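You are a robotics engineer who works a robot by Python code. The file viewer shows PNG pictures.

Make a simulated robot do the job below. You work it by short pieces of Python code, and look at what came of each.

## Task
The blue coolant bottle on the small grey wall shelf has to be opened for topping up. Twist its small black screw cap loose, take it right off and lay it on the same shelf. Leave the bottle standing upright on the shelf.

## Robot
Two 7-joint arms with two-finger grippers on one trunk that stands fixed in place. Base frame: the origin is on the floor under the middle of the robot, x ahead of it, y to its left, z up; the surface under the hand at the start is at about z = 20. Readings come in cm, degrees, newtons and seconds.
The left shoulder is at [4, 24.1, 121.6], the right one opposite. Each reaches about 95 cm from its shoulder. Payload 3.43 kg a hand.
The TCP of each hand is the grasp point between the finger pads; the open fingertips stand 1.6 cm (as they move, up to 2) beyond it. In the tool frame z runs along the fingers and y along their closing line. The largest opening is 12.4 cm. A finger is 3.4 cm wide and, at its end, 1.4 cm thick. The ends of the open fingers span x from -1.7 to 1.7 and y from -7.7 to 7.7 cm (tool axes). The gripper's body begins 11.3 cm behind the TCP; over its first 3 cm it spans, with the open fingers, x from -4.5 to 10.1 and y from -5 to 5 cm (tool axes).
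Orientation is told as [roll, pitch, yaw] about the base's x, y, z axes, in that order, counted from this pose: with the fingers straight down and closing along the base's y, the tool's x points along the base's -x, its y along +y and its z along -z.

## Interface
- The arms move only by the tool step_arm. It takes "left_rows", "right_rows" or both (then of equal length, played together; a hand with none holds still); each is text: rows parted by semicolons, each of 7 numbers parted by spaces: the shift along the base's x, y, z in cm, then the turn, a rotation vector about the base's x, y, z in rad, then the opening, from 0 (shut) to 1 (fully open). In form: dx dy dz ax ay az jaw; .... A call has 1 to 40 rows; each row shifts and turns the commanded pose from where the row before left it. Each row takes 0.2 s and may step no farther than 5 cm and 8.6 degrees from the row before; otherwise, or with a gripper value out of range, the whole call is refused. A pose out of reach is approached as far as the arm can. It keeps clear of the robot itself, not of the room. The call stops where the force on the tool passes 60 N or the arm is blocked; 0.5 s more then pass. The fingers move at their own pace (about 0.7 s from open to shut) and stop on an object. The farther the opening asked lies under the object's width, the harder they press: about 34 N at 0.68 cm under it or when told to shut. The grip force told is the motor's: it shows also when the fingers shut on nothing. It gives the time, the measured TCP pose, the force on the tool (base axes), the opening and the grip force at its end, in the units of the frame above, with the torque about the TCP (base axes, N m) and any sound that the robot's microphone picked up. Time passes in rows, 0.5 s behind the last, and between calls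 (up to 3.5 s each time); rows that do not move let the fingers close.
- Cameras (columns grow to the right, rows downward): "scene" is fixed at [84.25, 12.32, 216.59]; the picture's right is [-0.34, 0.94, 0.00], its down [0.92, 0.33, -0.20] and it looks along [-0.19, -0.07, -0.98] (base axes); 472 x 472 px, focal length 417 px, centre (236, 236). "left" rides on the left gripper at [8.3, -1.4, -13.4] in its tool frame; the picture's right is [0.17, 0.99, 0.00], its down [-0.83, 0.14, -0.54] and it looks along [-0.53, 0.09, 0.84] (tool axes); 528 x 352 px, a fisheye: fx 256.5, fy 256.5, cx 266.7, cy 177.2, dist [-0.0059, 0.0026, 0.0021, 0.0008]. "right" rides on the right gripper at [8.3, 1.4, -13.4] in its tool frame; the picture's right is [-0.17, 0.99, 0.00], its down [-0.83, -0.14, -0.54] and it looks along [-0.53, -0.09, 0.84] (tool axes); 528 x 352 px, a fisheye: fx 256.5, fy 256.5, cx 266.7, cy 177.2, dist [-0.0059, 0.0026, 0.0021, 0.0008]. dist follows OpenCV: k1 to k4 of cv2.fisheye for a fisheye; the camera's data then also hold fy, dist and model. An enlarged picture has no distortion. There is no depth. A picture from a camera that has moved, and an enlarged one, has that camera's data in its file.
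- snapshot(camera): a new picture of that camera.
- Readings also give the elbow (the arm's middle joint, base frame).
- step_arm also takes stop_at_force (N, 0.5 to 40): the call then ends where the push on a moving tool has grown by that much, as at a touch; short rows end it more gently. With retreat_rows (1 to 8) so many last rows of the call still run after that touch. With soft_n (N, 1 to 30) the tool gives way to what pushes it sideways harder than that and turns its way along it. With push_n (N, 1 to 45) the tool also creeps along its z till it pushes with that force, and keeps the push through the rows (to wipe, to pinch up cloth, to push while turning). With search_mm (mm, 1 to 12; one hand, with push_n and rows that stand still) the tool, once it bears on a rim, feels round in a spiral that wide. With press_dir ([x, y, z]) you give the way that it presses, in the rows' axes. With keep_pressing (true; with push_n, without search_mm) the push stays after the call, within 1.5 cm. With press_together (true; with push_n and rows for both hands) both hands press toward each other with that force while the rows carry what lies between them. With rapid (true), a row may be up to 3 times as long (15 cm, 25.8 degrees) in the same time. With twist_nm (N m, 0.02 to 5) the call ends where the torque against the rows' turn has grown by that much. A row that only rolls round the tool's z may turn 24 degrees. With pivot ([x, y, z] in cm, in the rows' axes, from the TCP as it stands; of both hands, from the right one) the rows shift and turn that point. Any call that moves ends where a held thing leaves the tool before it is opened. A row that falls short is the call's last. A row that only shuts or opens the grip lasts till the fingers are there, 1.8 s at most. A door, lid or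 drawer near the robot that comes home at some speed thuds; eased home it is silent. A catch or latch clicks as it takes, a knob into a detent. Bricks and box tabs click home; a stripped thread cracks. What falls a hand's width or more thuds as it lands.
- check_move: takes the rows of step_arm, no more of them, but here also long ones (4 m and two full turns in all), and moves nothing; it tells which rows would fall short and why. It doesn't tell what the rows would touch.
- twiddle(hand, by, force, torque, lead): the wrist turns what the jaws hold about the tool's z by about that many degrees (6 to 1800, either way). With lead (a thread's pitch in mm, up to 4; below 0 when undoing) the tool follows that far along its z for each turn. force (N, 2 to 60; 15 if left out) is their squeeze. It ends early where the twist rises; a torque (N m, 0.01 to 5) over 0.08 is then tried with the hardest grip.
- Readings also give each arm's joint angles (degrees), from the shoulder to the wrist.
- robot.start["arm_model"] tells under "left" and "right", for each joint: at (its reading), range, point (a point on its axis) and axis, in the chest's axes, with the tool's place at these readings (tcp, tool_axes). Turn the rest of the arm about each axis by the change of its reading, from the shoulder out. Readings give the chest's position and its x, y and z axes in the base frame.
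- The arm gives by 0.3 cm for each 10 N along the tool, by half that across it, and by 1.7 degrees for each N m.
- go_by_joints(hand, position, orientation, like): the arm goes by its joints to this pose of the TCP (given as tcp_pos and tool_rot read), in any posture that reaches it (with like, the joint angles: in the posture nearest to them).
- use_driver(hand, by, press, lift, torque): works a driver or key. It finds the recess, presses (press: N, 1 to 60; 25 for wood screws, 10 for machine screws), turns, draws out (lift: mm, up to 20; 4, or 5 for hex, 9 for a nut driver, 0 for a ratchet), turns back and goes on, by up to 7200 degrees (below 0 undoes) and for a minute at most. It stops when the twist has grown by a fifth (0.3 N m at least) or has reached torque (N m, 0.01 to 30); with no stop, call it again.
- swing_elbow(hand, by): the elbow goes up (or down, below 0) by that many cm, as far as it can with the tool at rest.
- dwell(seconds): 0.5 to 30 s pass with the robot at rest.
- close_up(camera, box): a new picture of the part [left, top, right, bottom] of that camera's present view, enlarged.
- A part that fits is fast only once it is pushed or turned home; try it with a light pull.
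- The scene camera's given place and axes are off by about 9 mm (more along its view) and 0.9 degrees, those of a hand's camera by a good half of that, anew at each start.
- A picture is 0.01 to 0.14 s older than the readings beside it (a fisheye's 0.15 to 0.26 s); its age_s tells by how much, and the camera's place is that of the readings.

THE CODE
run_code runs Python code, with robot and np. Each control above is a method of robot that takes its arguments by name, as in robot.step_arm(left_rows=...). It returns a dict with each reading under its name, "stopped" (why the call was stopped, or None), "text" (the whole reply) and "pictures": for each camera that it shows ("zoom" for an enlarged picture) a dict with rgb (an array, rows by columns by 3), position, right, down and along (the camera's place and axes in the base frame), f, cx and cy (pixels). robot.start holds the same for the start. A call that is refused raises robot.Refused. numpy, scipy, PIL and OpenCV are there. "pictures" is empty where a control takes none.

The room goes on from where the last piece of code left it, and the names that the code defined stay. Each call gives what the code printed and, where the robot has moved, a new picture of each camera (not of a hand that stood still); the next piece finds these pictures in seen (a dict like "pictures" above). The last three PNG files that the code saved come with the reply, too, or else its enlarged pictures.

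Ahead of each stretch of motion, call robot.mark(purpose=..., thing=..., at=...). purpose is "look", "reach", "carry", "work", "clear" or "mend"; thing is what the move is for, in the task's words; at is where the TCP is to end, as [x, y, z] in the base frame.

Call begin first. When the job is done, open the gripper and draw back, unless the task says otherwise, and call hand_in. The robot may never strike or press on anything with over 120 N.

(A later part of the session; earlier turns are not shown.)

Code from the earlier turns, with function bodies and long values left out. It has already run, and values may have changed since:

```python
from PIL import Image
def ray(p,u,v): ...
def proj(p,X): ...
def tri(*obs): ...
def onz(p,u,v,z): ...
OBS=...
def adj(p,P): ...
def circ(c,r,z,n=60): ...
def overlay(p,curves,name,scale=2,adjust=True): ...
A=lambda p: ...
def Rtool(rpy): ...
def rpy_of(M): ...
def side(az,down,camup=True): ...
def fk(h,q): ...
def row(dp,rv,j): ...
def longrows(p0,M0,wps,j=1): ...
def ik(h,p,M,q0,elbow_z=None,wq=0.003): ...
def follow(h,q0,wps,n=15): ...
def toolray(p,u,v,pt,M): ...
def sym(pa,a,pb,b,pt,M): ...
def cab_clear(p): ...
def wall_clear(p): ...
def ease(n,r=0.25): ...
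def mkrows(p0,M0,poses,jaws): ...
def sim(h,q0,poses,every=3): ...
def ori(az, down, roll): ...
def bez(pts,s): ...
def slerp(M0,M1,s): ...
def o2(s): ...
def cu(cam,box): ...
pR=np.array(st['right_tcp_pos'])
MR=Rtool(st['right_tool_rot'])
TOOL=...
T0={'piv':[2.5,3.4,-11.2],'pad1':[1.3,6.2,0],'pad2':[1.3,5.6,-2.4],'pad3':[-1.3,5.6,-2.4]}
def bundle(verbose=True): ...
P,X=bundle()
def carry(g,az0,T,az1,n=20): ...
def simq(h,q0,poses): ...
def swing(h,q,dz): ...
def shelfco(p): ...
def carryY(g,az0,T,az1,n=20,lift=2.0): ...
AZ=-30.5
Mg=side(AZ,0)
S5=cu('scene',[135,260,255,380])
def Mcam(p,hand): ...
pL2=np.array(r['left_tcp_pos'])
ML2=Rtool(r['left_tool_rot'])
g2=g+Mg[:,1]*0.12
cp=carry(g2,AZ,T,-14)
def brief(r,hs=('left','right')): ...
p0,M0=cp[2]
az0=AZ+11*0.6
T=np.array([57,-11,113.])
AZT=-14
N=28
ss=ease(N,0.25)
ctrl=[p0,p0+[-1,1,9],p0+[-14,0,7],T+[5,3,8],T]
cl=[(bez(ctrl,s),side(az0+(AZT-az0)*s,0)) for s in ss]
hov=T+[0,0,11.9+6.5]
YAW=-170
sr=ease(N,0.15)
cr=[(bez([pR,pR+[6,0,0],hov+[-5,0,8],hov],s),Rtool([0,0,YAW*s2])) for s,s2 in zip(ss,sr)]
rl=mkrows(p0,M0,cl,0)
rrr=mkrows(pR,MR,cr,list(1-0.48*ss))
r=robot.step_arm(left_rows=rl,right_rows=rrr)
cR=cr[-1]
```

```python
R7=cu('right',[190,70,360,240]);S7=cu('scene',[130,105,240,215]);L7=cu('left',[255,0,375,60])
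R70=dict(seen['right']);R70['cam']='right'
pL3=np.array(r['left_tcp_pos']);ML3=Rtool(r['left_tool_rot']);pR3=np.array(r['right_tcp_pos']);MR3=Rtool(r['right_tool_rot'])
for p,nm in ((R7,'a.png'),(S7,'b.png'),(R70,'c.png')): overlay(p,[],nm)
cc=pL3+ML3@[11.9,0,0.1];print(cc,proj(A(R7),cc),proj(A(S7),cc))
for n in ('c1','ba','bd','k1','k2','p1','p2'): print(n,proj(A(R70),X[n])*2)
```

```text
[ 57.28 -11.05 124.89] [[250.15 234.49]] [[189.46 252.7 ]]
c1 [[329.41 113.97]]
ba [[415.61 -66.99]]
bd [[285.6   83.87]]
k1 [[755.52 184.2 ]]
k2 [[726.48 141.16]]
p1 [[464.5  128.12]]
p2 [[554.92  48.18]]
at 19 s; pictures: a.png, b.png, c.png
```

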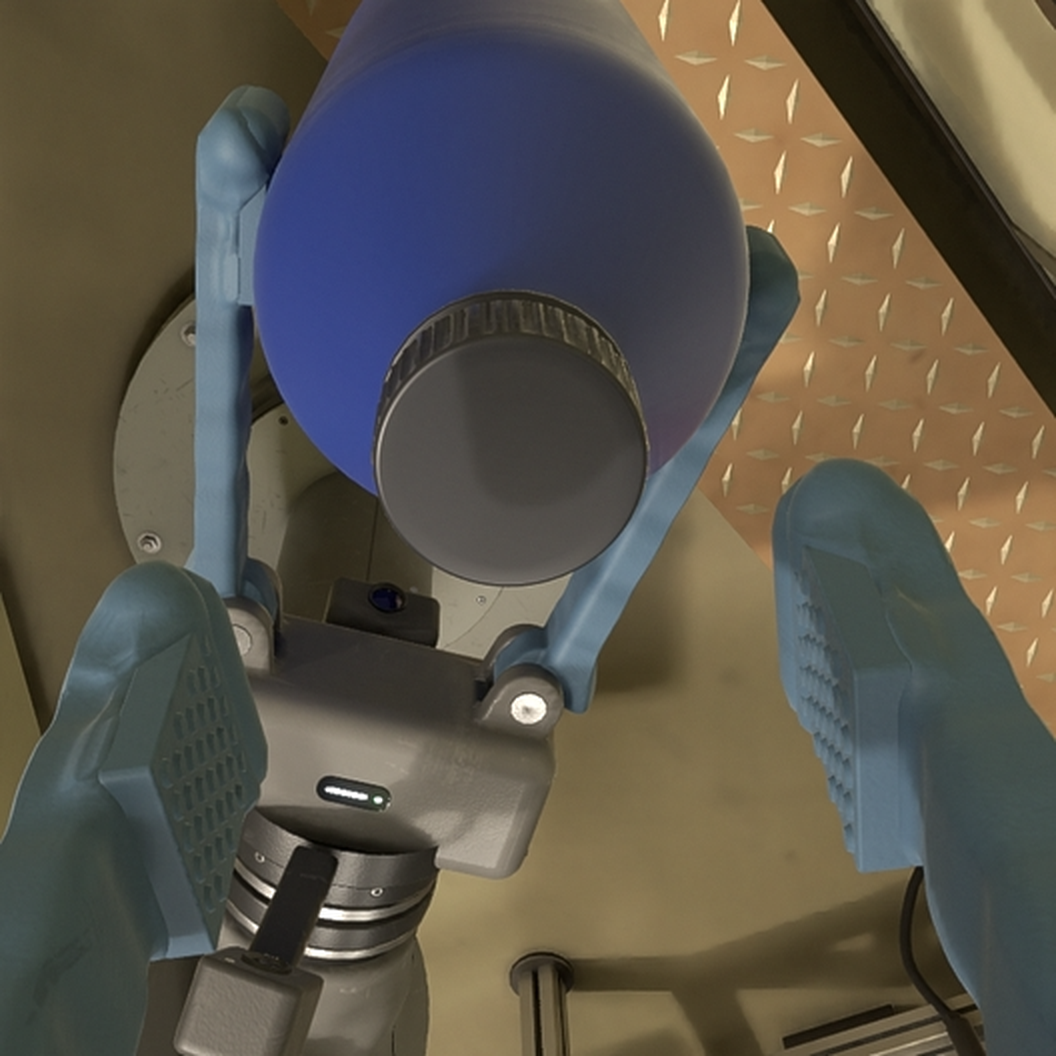

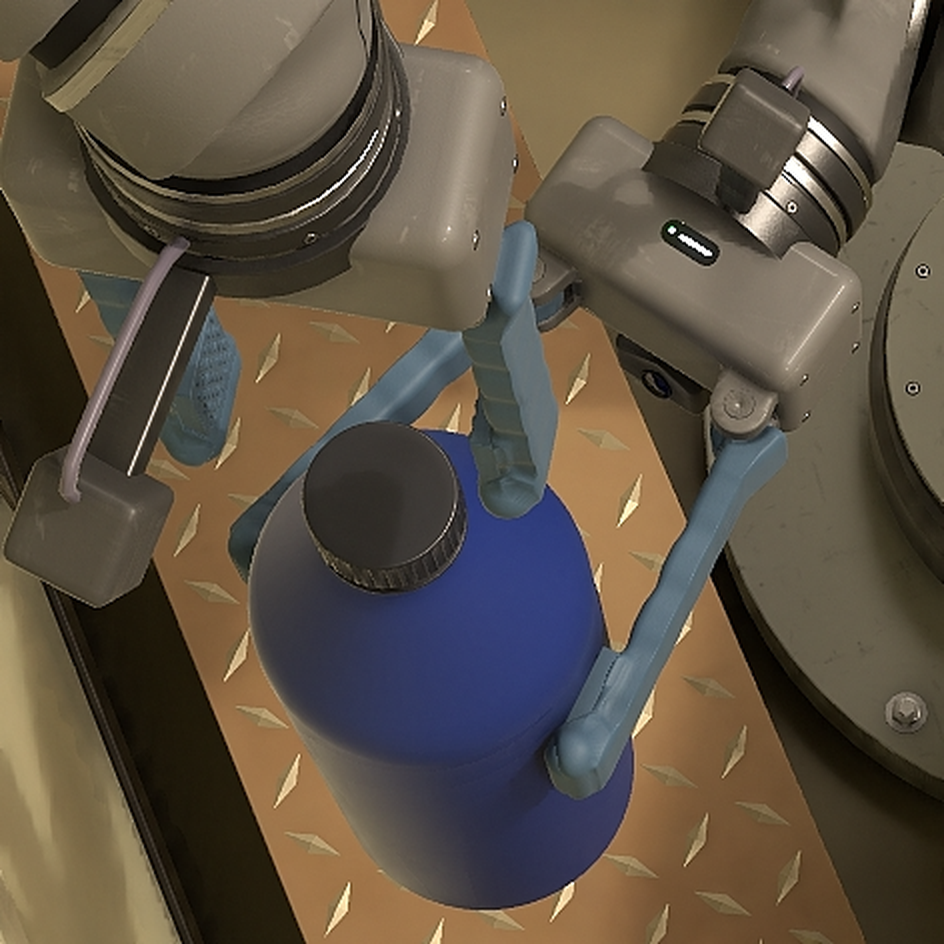

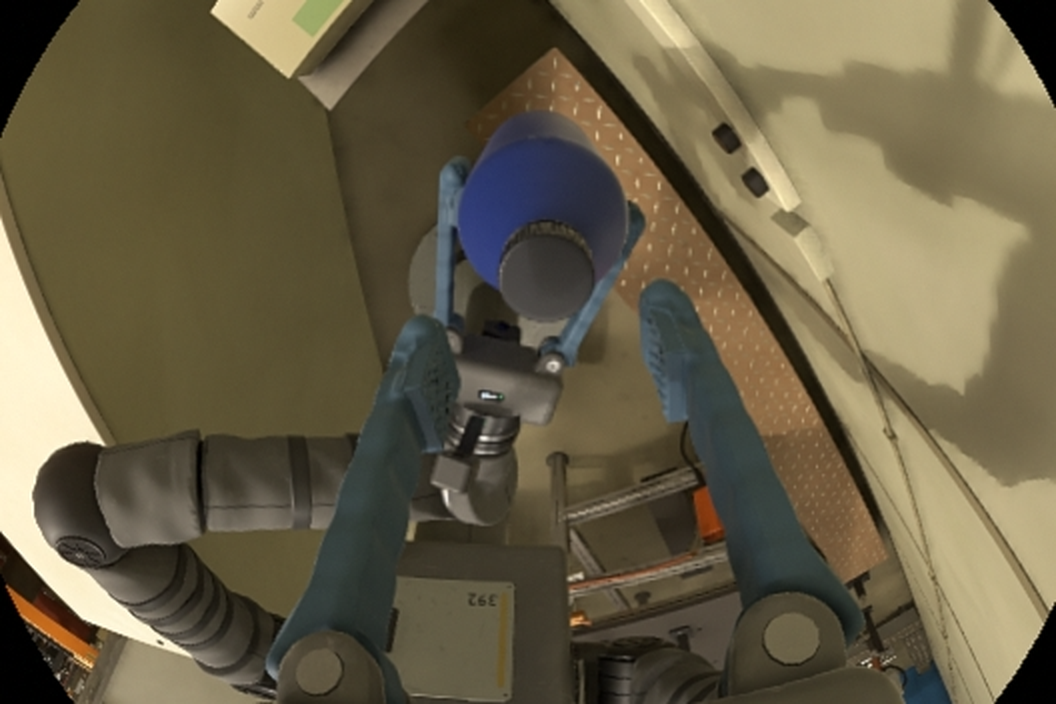

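```python
OBS['cap2']=[(R7,256,229.5),(S7,190,248)]
OBS['c1'].append((R70,165,55));OBS['bd'].append((R70,144.5,39.5));OBS['p2'].append((R70,277.7,23.7))
OBS['b3'].append((R7,96,167.5));OBS['b4'].append((R7,74.5,271.5))
TOOL['piv']+=[(R7,264,354,1,pL3,ML3,1.5),(S7,369.5,201.5,-1,pL3,ML3,1.5),(S5,244,95,1,pL2,ML2,1.5),(S5,321.5,190.5,-1,pL2,ML2,1.5)]
TOOL['rp1']=[(R7,95,318,-1,pR3,MR3,2),(R7,401.5,272.5,1,pR3,MR3,2)]
TOOL['rp2']=[(R7,74.5,383,-1,pR3,MR3,2),(R7,427.5,334,1,pR3,MR3,2)]
Mf=MR3@np.diag([-1,1,1])
TOOL['rp2']+=[(R7,107,476.5,-1,pR3,Mf,2),(R7,430,435,1,pR3,Mf,2)]
T0.update(rp1=[1.3,3.2,0.3],rp2=[1.3,3.2,-2.1])
P,X=bundle()
c2=X['cap2']
cur=[circ(c2,2.1,c2[2]),circ(c2,2.1,c2[2]-1.55),circ(c2,5,c2[2]-8.1),circ(c2,5,c2[2]-27)]
overlay(R7,cur,'a.png');overlay(S7,cur,'b.png')
print(ML3.T@(c2-pL3),MR3.T@(c2-pR3))
```

```text
{'scene': array([ 0.12,  0.14,  0.74, -1.25,  0.67, -0.12]), 'right': array([-0.5 , -0.35, -0.46,  0.3 , -0.1 , -0.29]), 'left': array([-0.59,  0.18,  0.27, -0.18,  0.09,  0.02])} 39.299588588237896
cap [ 91.96   0.16 123.13] [[0.9, 0.8], [-0.2, -0.5], [1.1, -0.4]]
c0 [ 85.08 -13.    96.07] [[-0.7, 0.4], [0.1, 0.6], [-0.1, 2.0]]
c1 [62.89  9.28 96.06] [[0.1, 0.1], [-0.6, 0.8], [0.5, -0.6], [-0.3, 0.3]]
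c2 [95.9  38.23 96.01] [[0.5, -0.9], [-1.0, 0.1], [0.4, 0.3], [-0.4, -0.7]]
c3 [117.54  16.72  96.03] [[-0.0, -0.8], [-0.4, -0.3], [0.8, 0.5], [0.2, -0.8]]
spool [ 92.15  23.86 105.88] [[0.0, 0.0], [-0.3, -0.1], [-0.2, 0.0]]
ba [ 78.65  -0.85 100.97] [[-0.5, 0.0], [0.3, 0.2], [-0.4, -0.2], [-0.5, 0.6]]
bb [ 86.49   7.1  101.02] [[-0.9, -0.2], [-0.2, 0.0], [1.0, -0.0], [-0.3, 0.3]]
bc [ 74.61  19.03 100.96] [[-0.1, -0.2], [0.1, 0.2]]
bd [ 66.59  11.31 100.96] [[-0.0, 0.4], [-0.7, -0.3], [-1.4, 0.4]]
b1 [  5.65 -23.81   4.64] [[0.1, -0.1], [0.4, 0.3], [-0.9, -0.0]]
b2 [23.44 -6.85  4.64] [[0.2, -0.1], [0.4, -0.2], [-1.0, 0.4]]
b3 [17.62 17.17  4.65] [[0.6, 0.5], [0.2, -0.5], [-1.4, 0.5], [0.2, 0.0]]
b4 [-5.92 23.96  4.65] [[0.4, 0.4], [-0.3, 0.4], [0.5, 0.3]]
p1 [51.26  6.02 20.1 ] [[0.2, 0.1], [-0.3, -0.2]]
p2 [ 70.81 -15.19  20.1 ] [[-0.5, 0.2], [0.6, -0.3], [-0.3, -0.1]]
k1 [ 55.14 -35.82  90.38] [[0.5, 0.7], [-0.1, -0.4], [-0.4, 0.4]]
k2 [ 59.7  -31.61  90.28] [[-0.0, -0.1], [-0.1, -0.1], [0.1, 0.3]]
peg [119.63  21.83 102.96] [[-0.3, -0.0], [1.4, -0.2], [-0.1, -0.9], [1.2, -2.8]]
cap2 [ 57.05 -11.18 124.27] [[0.1, 0.2], [0.1, 0.4]]
piv [  1.4    3.82 -10.57] [[0.5, 0.0], [-0.9, 0.1], [0.6, -0.5], [-0.8, 1.6], [0.1, 0.6], [5.3, -1.5], [-0.1, -0.3], [-0.1, 1.0], [0.2, -1.9], [0.1, -1.7]]
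pad1 [1.31 6.25 0.09] [[-0.1, 0.5], [0.1, -0.6]]
pad2 [ 1.24  5.58 -2.26] [[-1.4, 1.5], [-0.7, -1.8]]
pad3 [-1.21  5.61 -2.27] [[-0.3, 0.7], [-0.8, -0.7]]
rp1 [1.27 3.42 0.25] [[-0.2, -1.2], [0.2, 1.1]]
rp2 [ 1.24  3.42 -2.21] [[-0.7, -1.0], [-0.3, 1.0], [-0.7, -1.3], [-0.4, 1.3]]
[11.28  0.18 -0.09] [-0.22  0.17  7.1 ]
at 19 s; pictures: a.png, b.png
```

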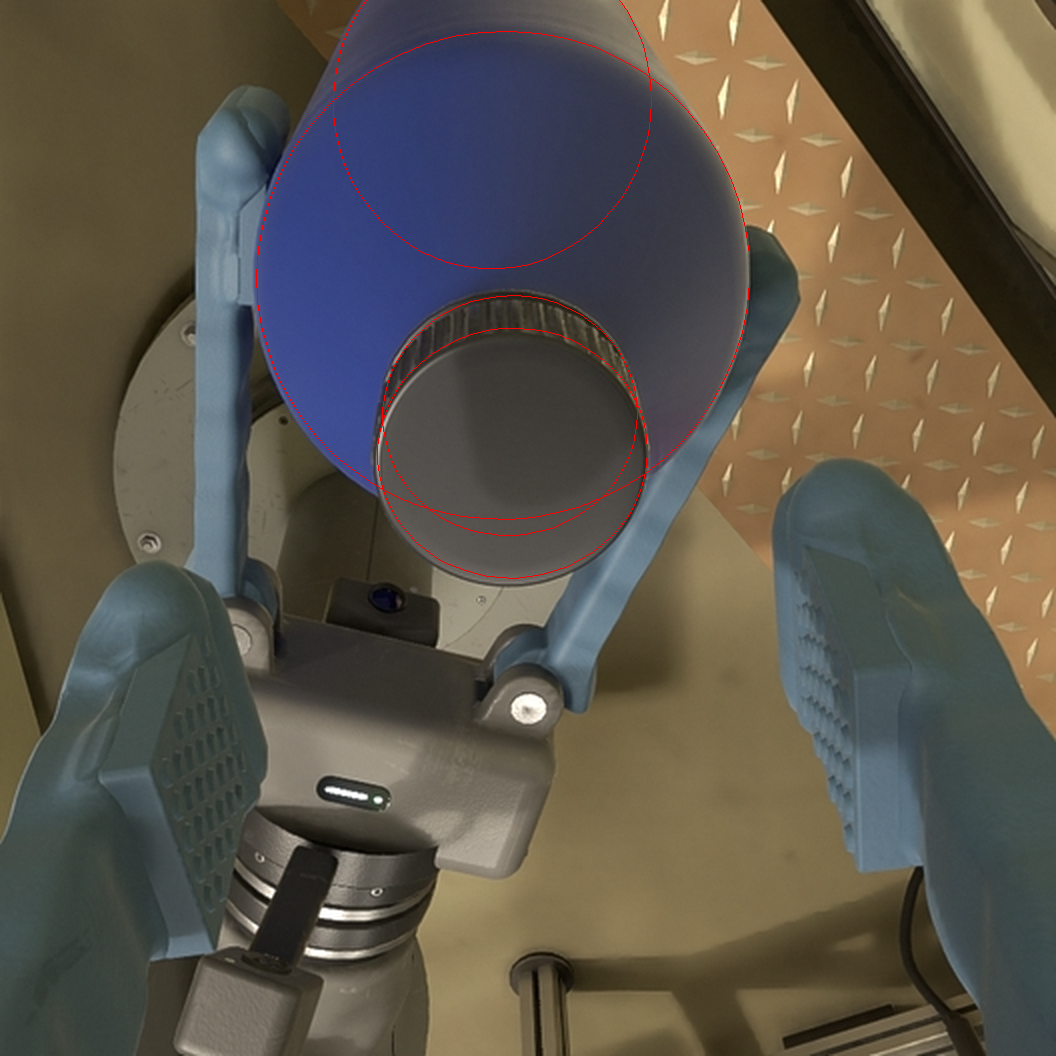

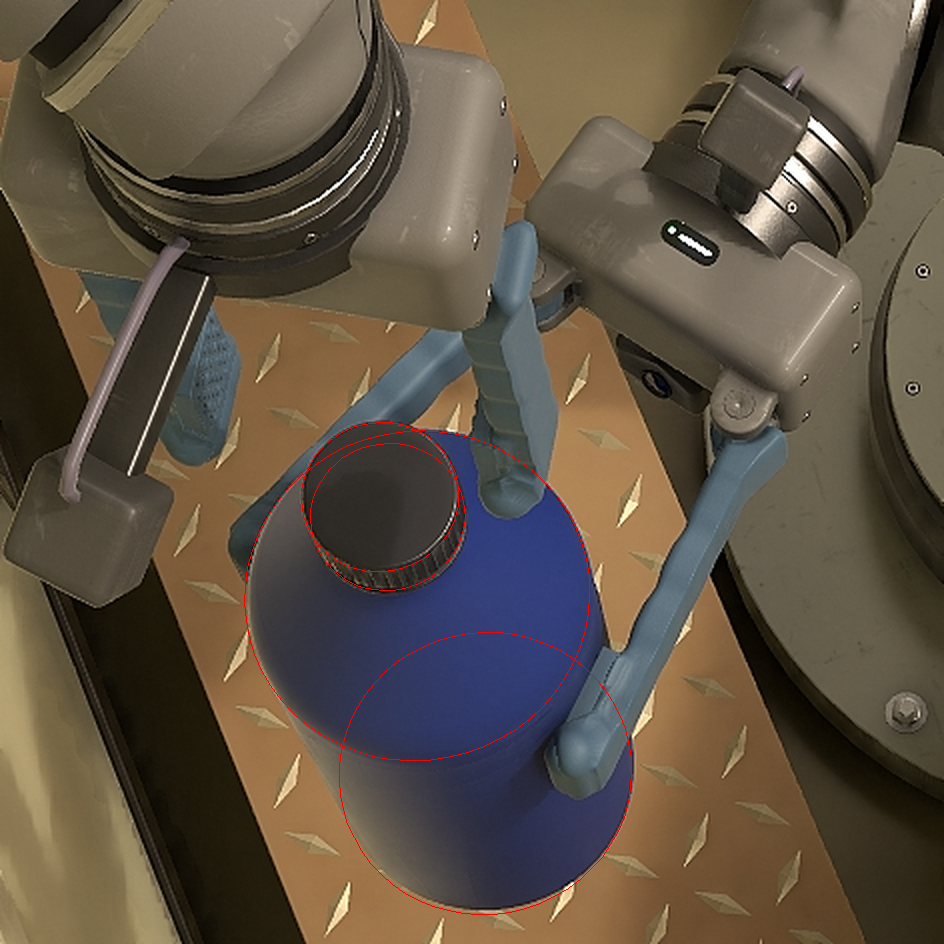

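```python
tgt=np.array([57.2,-11.15,125.0])
robot.mark(purpose="reach",thing="black screw cap",at=tgt.tolist())
d=tgt-pR3
ps=[(cR[0]+d*s,cR[1]) for s in ease(6,0.35)]
r=robot.step_arm(right_rows=mkrows(*cR,ps,list(np.linspace(0.5,0.42,6))));brief(r);cR=ps[-1]
R8=cu('right',[190,90,360,260]);S8=cu('scene',[135,125,215,205]);L8=cu('left',[250,0,380,70])
```

```text
rows 6 max step [1.63 0.  ]
t 20.8 stopped None
left {'tcp_pos': [57.1, -11.03, 113.0], 'tool_rot': [17.4, 89.8, -176.7], 'contact_force': [0.6, 0.6, -10.8], 'torque': [0.04, 0.0, -0.01], 'opening': 9.95, 'grasp_force': 33.5, 'joint angles': [100.7, 5.0, -113.6, 116.5, 40.8, -116.1, -26.2], 'elbow': [40.21, 24.6, 126.9]}
right {'tcp_pos': [57.16, -11.07, 124.96], 'tool_rot': [0.2, 0.1, -170.1], 'contact_force': [0.2, 0.3, -0.9], 'torque': [0.01, 0.02, 0.0], 'opening': 5.24, 'grasp_force': 0.1, 'joint angles': [117.4, 20.1, -89.3, 68.4, -122.7, 139.2, -11.4], 'elbow': [35.63, -33.75, 137.79], "joints allow a turn about the tool's z of": [200.0, -160.0]}
at 21 s; pictures: scene, right, 061_zoom.png, 062_zoom.png, 063_zoom.png
```

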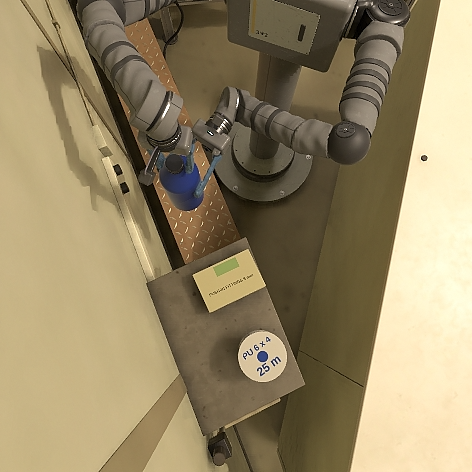

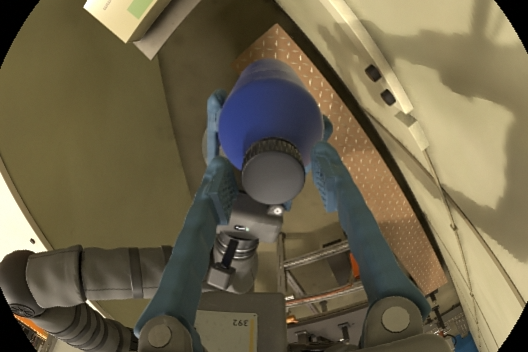

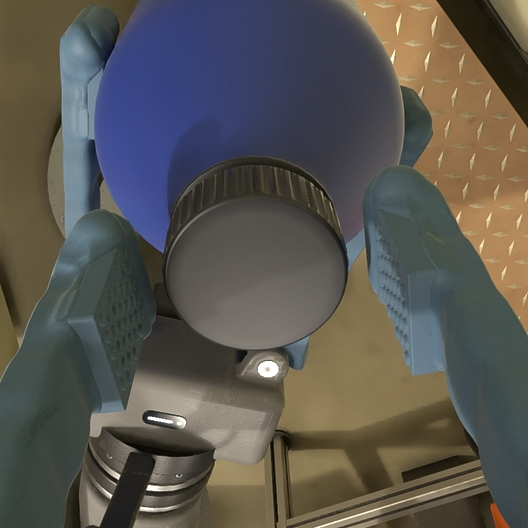

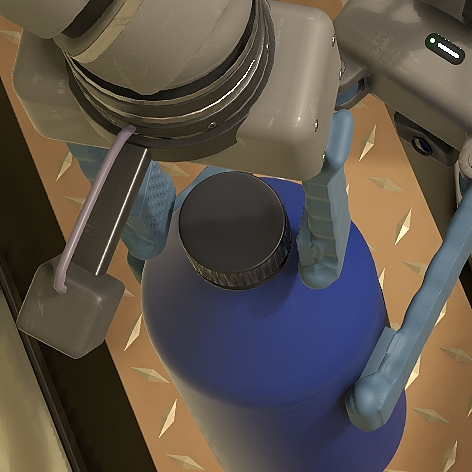

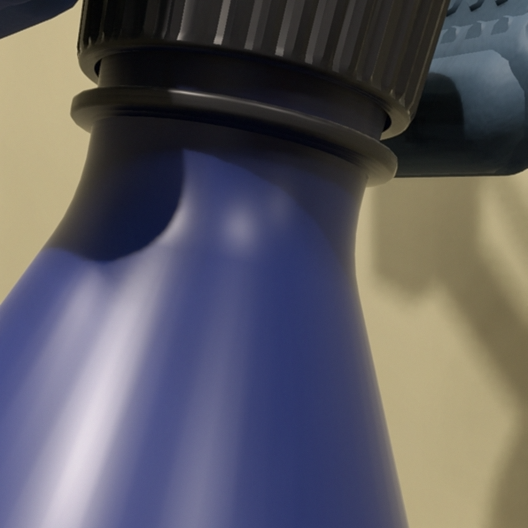

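```python
pR4=np.array(r['right_tcp_pos']);MR4=Rtool(r['right_tool_rot'])
L9=cu('left',[225,0,385,90])
c2,e=tri((A(R7),256,230.5),(A(R8),255.5,274),(A(S8),233,220));print(c2,e,MR4.T@(c2-pR4))
def fing(sg,hw=2.62,tip=1.9): return np.array([pR4+MR4@np.array(v) for v in ([1.7,sg*hw,0],[1.7,sg*hw,tip],[-1.7,sg*hw,tip],[-1.7,sg*hw,0])])
cur=[circ(c2,2.1,c2[2]),circ(c2,2.1,c2[2]-1.6),circ(c2,2.05,c2[2]-2.15),fing(1),fing(-1)]
overlay(L9,cur,'a.png');overlay(R8,cur,'b.png')
```

```text
[ 56.91 -11.2  124.21] [0.08, 0.04, 0.04] [-0.27  0.08  0.75]
at 21 s; pictures: a.png, b.png
```

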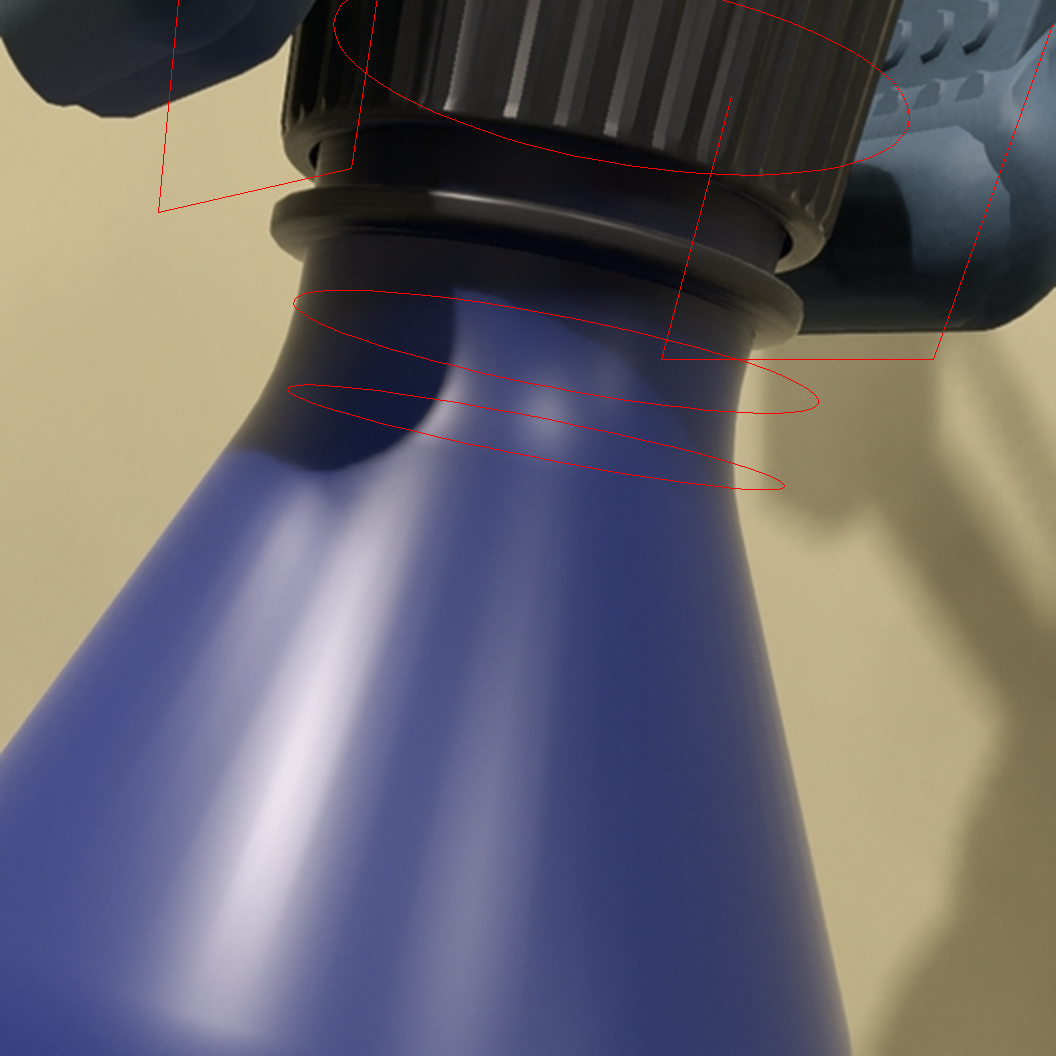

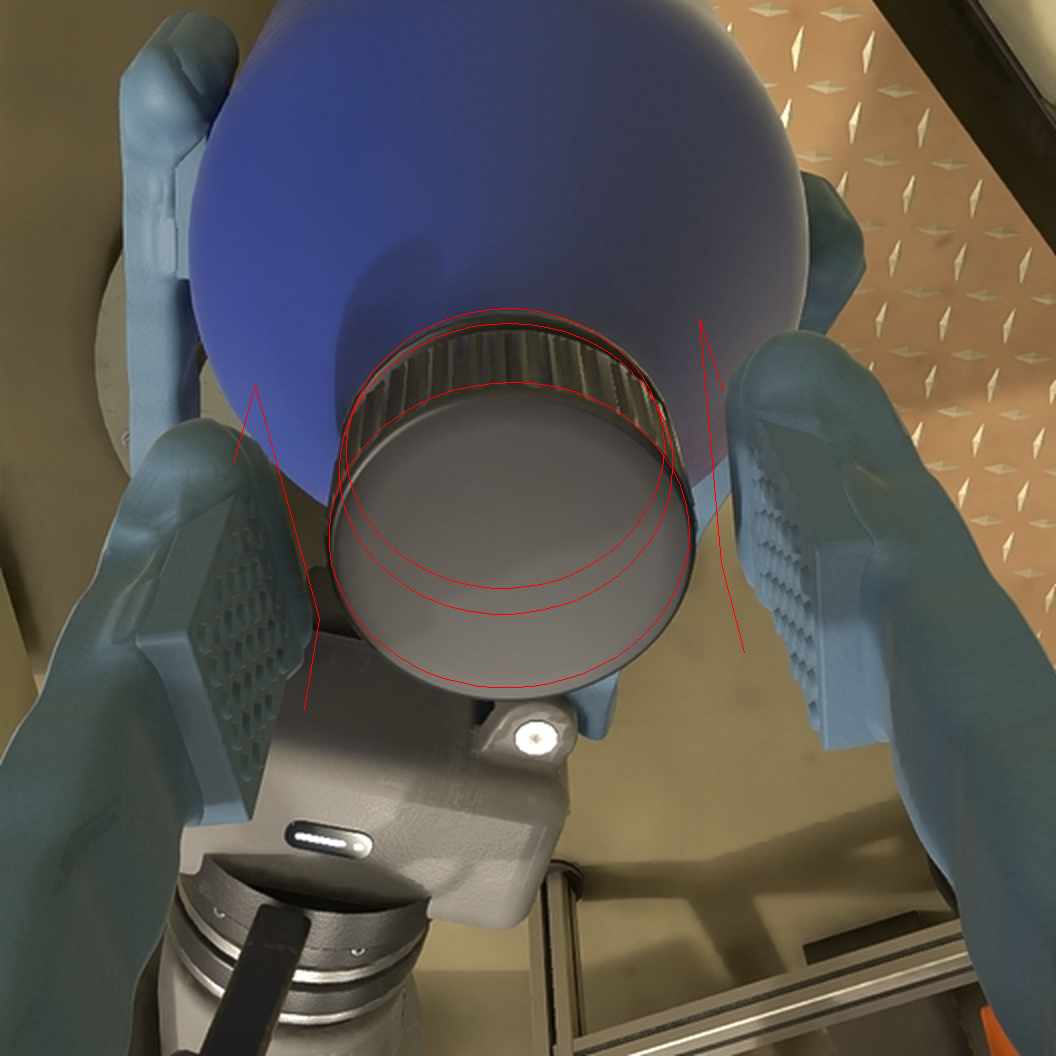

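```python
robot.mark(purpose="work",thing="black screw cap",at=tgt.tolist())
r=robot.twiddle(hand="right",by=-180,force=34,torque=2.0,lead=-3);brief(r)
L10=cu('left',[225,0,385,90])
```

```text
t 37.3 stopped None
left {'tcp_pos': [57.23, -11.0, 113.18], 'tool_rot': [17.4, 89.8, -176.7], 'contact_force': [0.1, -0.2, -11.8], 'mean force': [-0.38, 0.2, -11.36], 'torque': [0.02, 0.04, 0.02], 'opening': 9.95, 'grasp_force': 33.3, 'joint angles': [100.8, 5.0, -113.5, 116.5, 40.9, -115.9, -26.4], 'elbow': [40.24, 24.74, 127.33]}
right {'tcp_pos': [57.0, -11.19, 125.08], 'tool_rot': [0.3, 0.1, -170.2], 'contact_force': [0.1, 0.5, -0.6], 'mean force': [0.48, -0.19, 0.26], 'torque': [0.0, -0.03, 0.01], 'opening': 6.15, 'grasp_force': 0.0, 'joint angles': [122.2, 19.9, -97.7, 68.5, -111.4, 131.6, -8.0], 'elbow': [34.33, -33.63, 140.15]}
['fingers rolled: -180.0', 'strokes: 3']
at 37 s; pictures: scene, right, 067_zoom.png
```

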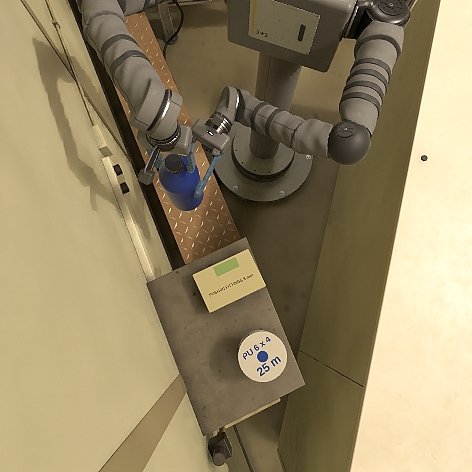

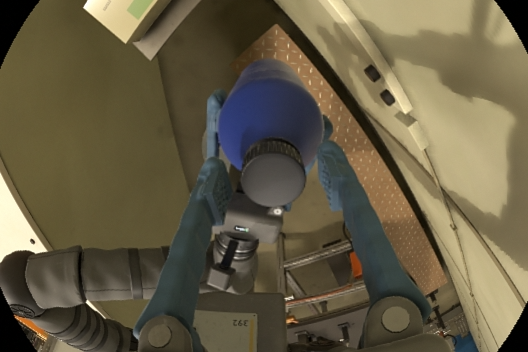

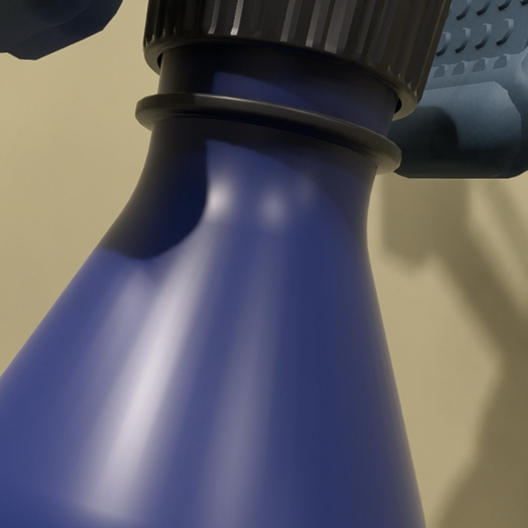

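```python
r=robot.twiddle(hand="right",by=-540,force=25,torque=2.0,lead=-4);brief(r)
L11=cu('left',[225,0,385,90]);Image.fromarray(robot.snapshot(camera='left')['pictures']['left']['rgb']).save('l.png');Image.fromarray(L11['rgb']).save('m.png')
```

```text
t 44.3 stopped it has come off its thread and is still held
left {'tcp_pos': [57.2, -11.0, 113.17], 'tool_rot': [18.0, 89.7, -176.2], 'contact_force': [-0.7, 0.1, -11.2], 'torque': [0.0, -0.03, 0.0], 'opening': 9.95, 'grasp_force': 33.5, 'joint angles': [100.8, 5.0, -113.4, 116.5, 41.0, -116.0, -26.4], 'elbow': [40.24, 24.74, 127.33]}
right {'tcp_pos': [57.37, -11.2, 125.76], 'tool_rot': [-0.1, -0.3, -30.3], 'contact_force': [0.2, -0.1, -0.9], 'torque': [0.01, 0.0, 0.01], 'opening': 4.15, 'grasp_force': 33.9, 'joint angles': [128.0, 18.2, -108.0, 67.0, -99.0, 124.4, -147.0], 'elbow': [32.72, -32.81, 142.58]}
['fingers rolled: -140.0', 'strokes: 2', 'stopped: it has come off its thread and is still held']
at 44 s; pictures: scene, right, l.png, m.png
```

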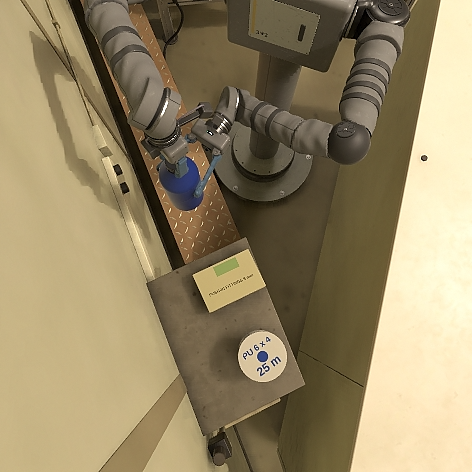

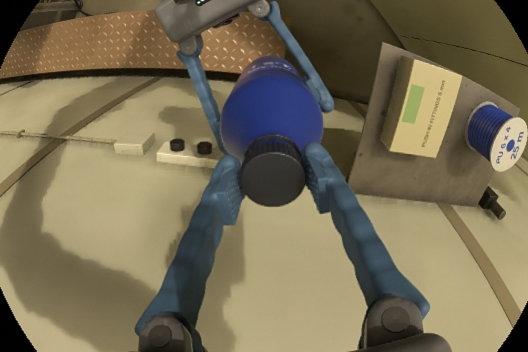

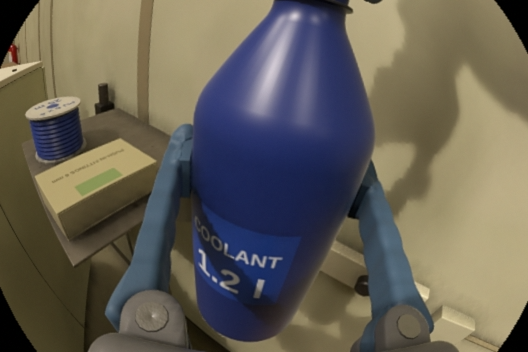

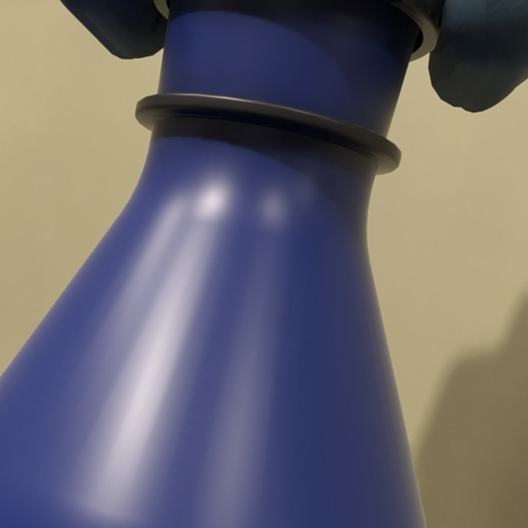

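```python
pR5=np.array(r['right_tcp_pos']);MR5=Rtool(r['right_tool_rot'])
capT=np.array([82.5,-4.7,98.3])
robot.mark(purpose="carry",thing="black screw cap",at=capT.tolist())
r=robot.step_arm(right_rows='; '.join(row([0,0,d],[0,0,0],0) for d in (0.3,0.6,0.9,1.1,0.8)));brief(r)
pR6=np.array(r['right_tcp_pos']);MR6=Rtool(r['right_tool_rot']);pL6=np.array(r['left_tcp_pos']);ML6=Rtool(r['left_tool_rot'])
w=(X['c3']-X['c0'])[:2];w/=np.linalg.norm(w);nrm=np.array([-w[1],w[0]]);W3=np.r_[w,0];N3=np.r_[nrm,0]
def shelfpt(a,b,z): return np.r_[X['c0'][:2]+a*w+b*nrm,z]
print(shelfco(capT))
for cu_ in (False,True):
    Mc=side(18,60,cu_);hv=capT+[-0.5,0,3]
    cr=[(bez([pR6,pR6+[8,0,2],hv+[-6,-1,14],hv],s),slerp(MR6,Mc,s)) for s in ease(24)]
    sim('right',r['right_joint angles'],cr+[(capT,Mc)],4)
```

```text
t 45.9 stopped None
left {'tcp_pos': [57.2, -11.0, 113.17], 'tool_rot': [17.4, 89.6, -176.9], 'contact_force': [0.1, 0.1, -10.1], 'torque': [0.03, 0.0, 0.04], 'opening': 9.95, 'grasp_force': 33.7, 'joint angles': [100.8, 5.0, -113.4, 116.5, 41.0, -116.0, -26.4], 'elbow': [40.24, 24.74, 127.33]}
right {'tcp_pos': [57.31, -11.32, 129.5], 'tool_rot': [-0.1, -0.3, -30.2], 'contact_force': [-0.3, -0.1, -0.1], 'torque': [0.01, 0.01, -0.01], 'opening': 4.15, 'grasp_force': 33.7, 'joint angles': [131.3, 15.2, -110.4, 60.5, -98.7, 129.5, -154.0], 'elbow': [31.81, -30.89, 144.67], "joints allow a turn about the tool's z of": [340.0, -10.0]}
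[3.7  7.86]
0 [ 57.4 -11.3 129.5] q [ 131.   15. -111.   60.  -99.  129. -155.] e0.00 el [ 32. -31. 145.] wr [ 57. -11. 154.] cab 82 wall 23 20
4 [ 60.2 -11.1 129.5] q [ 130.   13. -111.   55. -100.  127. -161.] e0.00 el [ 33. -29. 144.] wr [ 59. -11. 154.] cab 81 wall 23 19
8 [ 65.9  -9.8 126.2] q [ 124.   10. -109.   51. -101.  116. -166.] e0.00 el [ 35. -28. 141.] wr [ 62. -10. 150.] cab 78 wall 23 18
12 [ 71.9  -7.9 119.5] q [ 116.    9. -106.   49. -103.  101. -169.] e0.00 el [ 37. -27. 137.] wr [ 65.  -9. 143.] cab 76 wall 22 17
16 [ 77.4  -5.9 110.7] q [ 107.    7. -109.   46. -100.   82. -172.] e0.01 el [ 39. -26. 132.] wr [ 68.  -8. 133.] cab 73 wall 22 15
20 [ 81.2  -4.8 103.1] q [ 103.    5. -118.   46.  -90.   61. -172.] e0.95 el [ 40. -25. 128.] wr [ 69.  -8. 124.] cab 72 wall 22 15
24 [82.5 -4.7 98.3] q [  98.    4. -119.   43.  -90.   55. -172.] e1.32 el [ 41. -24. 125.] wr [ 69.  -8. 119.] cab 70 wall 22 14
0 [ 57.4 -11.3 129.5] q [ 131.   15. -111.   60.  -99.  130. -154.] e0.00 el [ 32. -31. 145.] wr [ 57. -11. 154.] cab 82 wall 23 20
4 [ 60.2 -11.1 129.5] q [ 128.   14. -109.   53.  -98.  128. -143.] e0.00 el [ 33. -30. 143.] wr [ 60. -13. 154.] cab 81 wall 23 17
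8 [ 65.9  -9.8 126.2] q [ 121.   13. -103.   46.  -98.  118. -112.] e0.00 el [ 36. -29. 139.] wr [ 63. -14. 150.] cab 79 wall 21 14
12 [ 71.9  -7.9 119.5] q [ 111.   13.  -97.   47. -100.  101.  -74.] e0.00 el [ 38. -30. 134.] wr [ 66. -14. 143.] cab 78 wall 20 12
16 [ 77.4  -5.9 110.7] q [ 102.   11.  -95.   47. -105.   84.  -37.] e0.00 el [ 40. -28. 129.] wr [ 69. -12. 133.] cab 75 wall 19 12
20 [ 81.2  -4.8 103.1] q [  94.    6.  -94.   40. -112.   73.   -8.] e0.00 el [ 41. -25. 124.] wr [ 70.  -9. 124.] cab 71 wall 21 13
24 [82.5 -4.7 98.3] q [  89.    3.  -94.   34. -113.   68.   -3.] e0.00 el [ 41. -23. 121.] wr [ 71.  -8. 120.] cab 68 wall 23 13
at 46 s; pictures: scene, right
```

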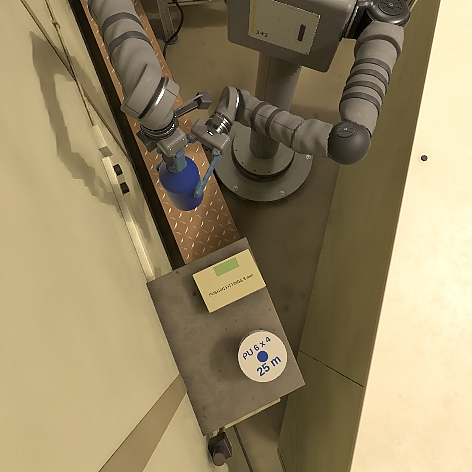

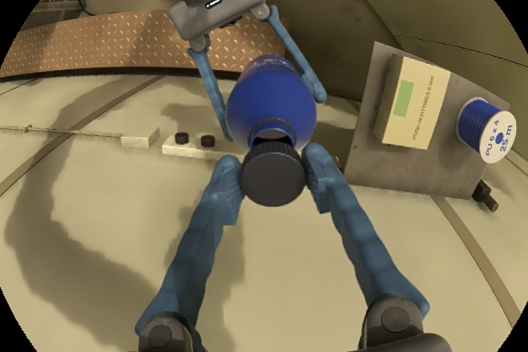

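```python
from scipy.spatial import cKDTree
def boxpts(xr,yr,zr,st=1.0):
    gs=[np.linspace(a,b,max(2,int(abs(b-a)/st)+1)) for a,b in (xr,yr,zr)]
    return np.stack(np.meshgrid(*gs),-1).reshape(-1,3)
def handpts(hand,op):
    s=-1 if hand=='left' else 1;P_=[]
    for sg in (1,-1):
        f=boxpts((-1.7,1.7),(0,1.7),(-11,1.9));f[:,1]=sg*(f[:,1]+op/2+(3.6-op/2)*np.clip(-f[:,2]/11,0,1));P_.append(f)
    P_+=[boxpts((-2.8,2.8),(-5.5,5.5),(-18,-11.3)),boxpts((-4.5,-2),(-2,2),(-15,-11.3)),boxpts((6.3,10.5),(s*1.4-2,s*1.4+2),(-17,-12))]
    u=np.random.default_rng(0).normal(size=(300,3));u/=np.linalg.norm(u,axis=1)[:,None];P_.append(u*6.5+[0,0,-24.5])
    return np.vstack(P_)
botp=np.vstack([circ([0,0],rr_,z,30) for z,rr_ in [(z,5) for z in np.arange(-15.3,4,1)]+[(z,max(1.9,5-(z-4)*0.62)) for z in np.arange(4,12,0.95)]])
def boxdist(Pw):
    a=(Pw[:,:2]-X['c0'][:2])@w;b=(Pw[:,:2]-X['c0'][:2])@nrm
    d=np.stack([np.maximum(np.maximum(3.0-a,a-14.7),0),np.maximum(np.maximum(13.3-b,b-31),0),np.maximum(Pw[:,2]-101.1,0)],1)
    return np.linalg.norm(d,axis=1).min()
def clearance(cl,cr,opl=10,opr=4.2,bottle_at=None,every=2):
    HL,HR=handpts('left',opl),handpts('right',opr)
    for i,((pl,Ml),(pr,Mr)) in enumerate(zip(cl,cr)):
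        if i%every and i!=len(cl)-1: continue
        a=HL@Ml.T+pl;b=HR@Mr.T+pr;bo=botp+(pl if bottle_at is None else bottle_at);t=cKDTree(b)
        wl=lambda Q:((Q[:,:2]-X['c0'][:2])@nrm).min()
        print(i,np.round(pl,1),np.round(pr,1),'L-R %.1f bot-R %.1f | wall L %.1f R %.1f bot %.1f | box L %.1f R %.1f bot %.1f'%(t.query(a)[0].min(),t.query(bo)[0].min(),wl(a),wl(b),wl(bo),boxdist(a),boxdist(b),boxdist(bo)))
gb=shelfpt(15.6,6.6,111.3);AZB=-24;print(gb)
N=38
sl=np.r_[ease(32,0.25),np.ones(6)];sr=np.r_[np.zeros(6),ease(32,0.25)]
hb=gb+[0,0,1.0]
cl=[(bez([pL6,pL6+[8,5,0],shelfpt(0,17,124),gb+[-0.7,0.7,13],hb],s),slerp(ML6,side(AZB,0),s)) for s in sl]
capT=shelfpt(4.0,7.3,98.3);Mc=side(19,59,True);hv=capT+[-0.3,0,2.5];print(capT)
cr=[(bez([pR6,pR6+[8,2,0],hv+[-5,0,12],hv],s),slerp(MR6,Mc,s)) for s in sr]
clearance(cl,cr)
sim('left',r['left_joint angles'],cl+[(gb,side(AZB,0))],5);sim('right',r['right_joint angles'],cr+[(capT,Mc)],5)
rl=mkrows(pL6,ML6,cl,0);rrr=mkrows(pR6,MR6,cr,0)
print(robot.check_move(left_rows=rl+'; 0 0 -1.5 0 0 0 0',right_rows=rrr+'; 0.3 0 -3 0 0 0 0')['text'])
```

```text
[ 92.13   2.4  111.3 ]
[83.1  -4.92 98.3 ]
0 [ 57.3 -10.9 113.2] [ 57.3 -11.3 129.5] L-R 10.6 bot-R 2.8 | wall L 15.0 R 13.6 bot 15.3 | box L 18.6 R 32.2 bot 17.1
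2 [ 58.  -10.5 113.2] [ 57.3 -11.3 129.5] L-R 10.2 bot-R 2.8 | wall L 14.9 R 13.6 bot 15.1 | box L 18.0 R 32.2 bot 16.4
4 [ 59.3  -9.7 113.4] [ 57.3 -11.3 129.5] L-R 9.5 bot-R 2.6 | wall L 14.6 R 13.6 bot 14.9 | box L 16.9 R 32.2 bot 14.8
6 [ 61.4  -8.4 114.1] [ 57.4 -11.3 129.5] L-R 8.3 bot-R 2.0 | wall L 14.2 R 13.6 bot 14.4 | box L 15.5 R 32.1 bot 12.4
8 [ 64.2  -6.8 115.3] [ 57.9 -11.2 129.5] L-R 6.9 bot-R 1.8 | wall L 13.6 R 13.1 bot 13.7 | box L 14.5 R 31.9 bot 9.2
10 [ 67.4  -5.1 116.7] [ 58.9 -10.9 129.3] L-R 6.2 bot-R 4.2 | wall L 12.7 R 12.2 bot 12.8 | box L 14.5 R 31.3 bot 5.8
12 [ 70.7  -3.6 118.2] [ 60.6 -10.5 128.7] L-R 6.7 bot-R 5.3 | wall L 11.7 R 10.9 bot 11.6 | box L 15.4 R 30.2 bot 2.9
14 [ 74.3  -2.1 119.5] [ 62.8  -9.8 127.5] L-R 5.1 bot-R 5.5 | wall L 10.4 R 9.4 bot 10.3 | box L 15.7 R 28.3 bot 3.1
16 [ 77.9  -0.8 120.3] [ 65.2  -9.1 125.8] L-R 3.5 bot-R 6.0 | wall L 9.0 R 8.1 bot 8.8 | box L 15.2 R 25.9 bot 3.9
18 [ 81.5   0.3 120.7] [ 67.6  -8.4 123.6] L-R 3.6 bot-R 7.0 | wall L 7.5 R 6.9 bot 7.2 | box L 14.9 R 23.1 bot 4.3
20 [ 84.9   1.3 120.3] [ 70.   -7.7 121. ] L-R 4.7 bot-R 8.0 | wall L 5.9 R 6.2 bot 5.6 | box L 13.4 R 20.1 bot 3.9
22 [ 88.    2.  119.2] [ 72.4  -7.  118.2] L-R 5.5 bot-R 8.6 | wall L 4.5 R 5.5 bot 4.1 | box L 11.7 R 17.0 bot 2.8
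24 [ 90.3   2.4 117.2] [ 74.6  -6.4 115.2] L-R 6.1 bot-R 8.9 | wall L 3.3 R 5.2 bot 2.8 | box L 9.7 R 13.5 bot 1.0
26 [ 91.5   2.5 115.1] [ 76.8  -5.9 112. ] L-R 5.5 bot-R 8.3 | wall L 2.6 R 5.1 bot 2.1 | box L 7.5 R 9.7 bot 1.3
28 [ 92.    2.5 113.4] [ 78.8  -5.4 108.7] L-R 4.5 bot-R 7.5 | wall L 2.3 R 4.9 bot 1.7 | box L 5.8 R 5.8 bot 1.7
30 [ 92.1   2.4 112.4] [ 80.5  -5.1 105.6] L-R 3.8 bot-R 6.5 | wall L 2.2 R 4.6 bot 1.6 | box L 4.8 R 2.2 bot 1.8
32 [ 92.1   2.4 112.3] [ 81.7  -5.  103.2] L-R 3.6 bot-R 5.1 | wall L 2.2 R 3.9 bot 1.6 | box L 4.7 R 1.3 bot 1.8
34 [ 92.1   2.4 112.3] [ 82.4  -4.9 101.7] L-R 3.5 bot-R 4.3 | wall L 2.2 R 3.3 bot 1.6 | box L 4.7 R 1.3 bot 1.8
36 [ 92.1   2.4 112.3] [ 82.8  -4.9 100.9] L-R 3.2 bot-R 3.8 | wall L 2.2 R 3.1 bot 1.6 | box L 4.7 R 1.3 bot 1.8
37 [ 92.1   2.4 112.3] [ 82.8  -4.9 100.8] L-R 3.1 bot-R 3.8 | wall L 2.2 R 3.0 bot 1.6 | box L 4.7 R 1.3 bot 1.8
0 [ 57.3 -10.9 113.2] q [ 101.    5. -114.  117.   41. -115.  -27.] e0.00 el [ 40.  25. 127.] wr [ 34.  -5. 113.] cab 26 wall 58 41
5 [ 60.2  -9.1 113.7] q [ 104.    9. -117.  115.   36. -106.  -28.] e0.00 el [ 40.  27. 129.] wr [ 37.  -3. 114.] cab 26 wall 60 40
10 [ 67.4  -5.1 116.7] q [ 111.   15. -122.  109.   26.  -84.  -33.] e0.00 el [ 38.  31. 133.] wr [ 44.   2. 117.] cab 26 wall 64 39
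15 [ 76.1  -1.4 120. ] q [ 114.   17. -126.   95.   15.  -60.  -37.] e0.00 el [ 37.  32. 135.] wr [ 53.   7. 120.] cab 26 wall 66 36
20 [ 84.9   1.3 120.3] q [ 109.   15. -127.   74.    0.  -39.  -36.] e0.00 el [ 39.  31. 132.] wr [ 62.  10. 120.] cab 25 wall 64 33
25 [ 91.    2.4 116.2] q [  97.   10. -120.   51.  -24.  -24.  -27.] e0.00 el [ 40.  28. 125.] wr [ 69.  12. 116.] cab 22 wall 60 30
30 [ 92.1   2.4 112.4] q [  91.    8. -115.   43.  -40.  -20.  -19.] e0.00 el [ 41.  27. 121.] wr [ 70.  12. 112.] cab 20 wall 59 29
35 [ 92.1   2.4 112.3] q [  91.    8. -115.   43.  -41.  -20.  -18.] e0.00 el [ 41.  27. 121.] wr [ 70.  12. 112.] cab 20 wall 59 29
38 [ 92.1   2.4 111.3] q [  89.    8. -115.   42.  -43.  -21.  -17.] e0.00 el [ 41.  26. 120.] wr [ 70.  12. 111.] cab 20 wall 59 29
0 [ 57.3 -11.3 129.5] q [ 131.   15. -111.   60.  -99.  130. -154.] e0.00 el [ 32. -31. 145.] wr [ 57. -11. 154.] cab 82 wall 23 20
5 [ 57.3 -11.3 129.5] q [ 131.   15. -111.   60.  -99.  130. -154.] e0.00 el [ 32. -31. 145.] wr [ 57. -11. 154.] cab 82 wall 23 20
10 [ 58.9 -10.9 129.3] q [ 129.   14. -109.   56.  -98.  128. -147.] e0.00 el [ 33. -30. 144.] wr [ 59. -12. 154.] cab 81 wall 23 19
15 [ 64.   -9.5 126.7] q [ 122.   13. -105.   49.  -98.  121. -123.] e0.00 el [ 35. -29. 140.] wr [ 62. -13. 151.] cab 79 wall 22 15
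20 [ 70.   -7.7 121. ] q [114.  12. -99.  46. -99. 106. -90.] e0.00 el [ 38. -29. 136.] wr [ 66. -13. 144.] cab 77 wall 20 13
25 [ 75.7  -6.1 113.6] q [ 104.   11.  -95.   45. -102.   90.  -57.] e0.00 el [ 39. -28. 130.] wr [ 68. -13. 136.] cab 75 wall 20 12
30 [ 80.5  -5.1 105.6] q [  96.    8.  -94.   40. -108.   76.  -24.] e0.00 el [ 41. -26. 125.] wr [ 70. -11. 127.] cab 72 wall 21 12
35 [ 82.6  -4.9 101.2] q [  92.    4.  -94.   35. -112.   69.   -6.] e0.00 el [ 41. -24. 122.] wr [ 71.  -9. 122.] cab 69 wall 22 12
38 [83.1 -4.9 98.3] q [  89.    3.  -94.   32. -112.   67.   -6.] e0.00 el [ 41. -23. 121.] wr [ 71.  -9. 119.] cab 68 wall 23 12
rows 38 max step [2.02 0.4 ]
rows 38 max step [1.95 5.53]
every row is in reach
at 46 s; pictures: scene
```

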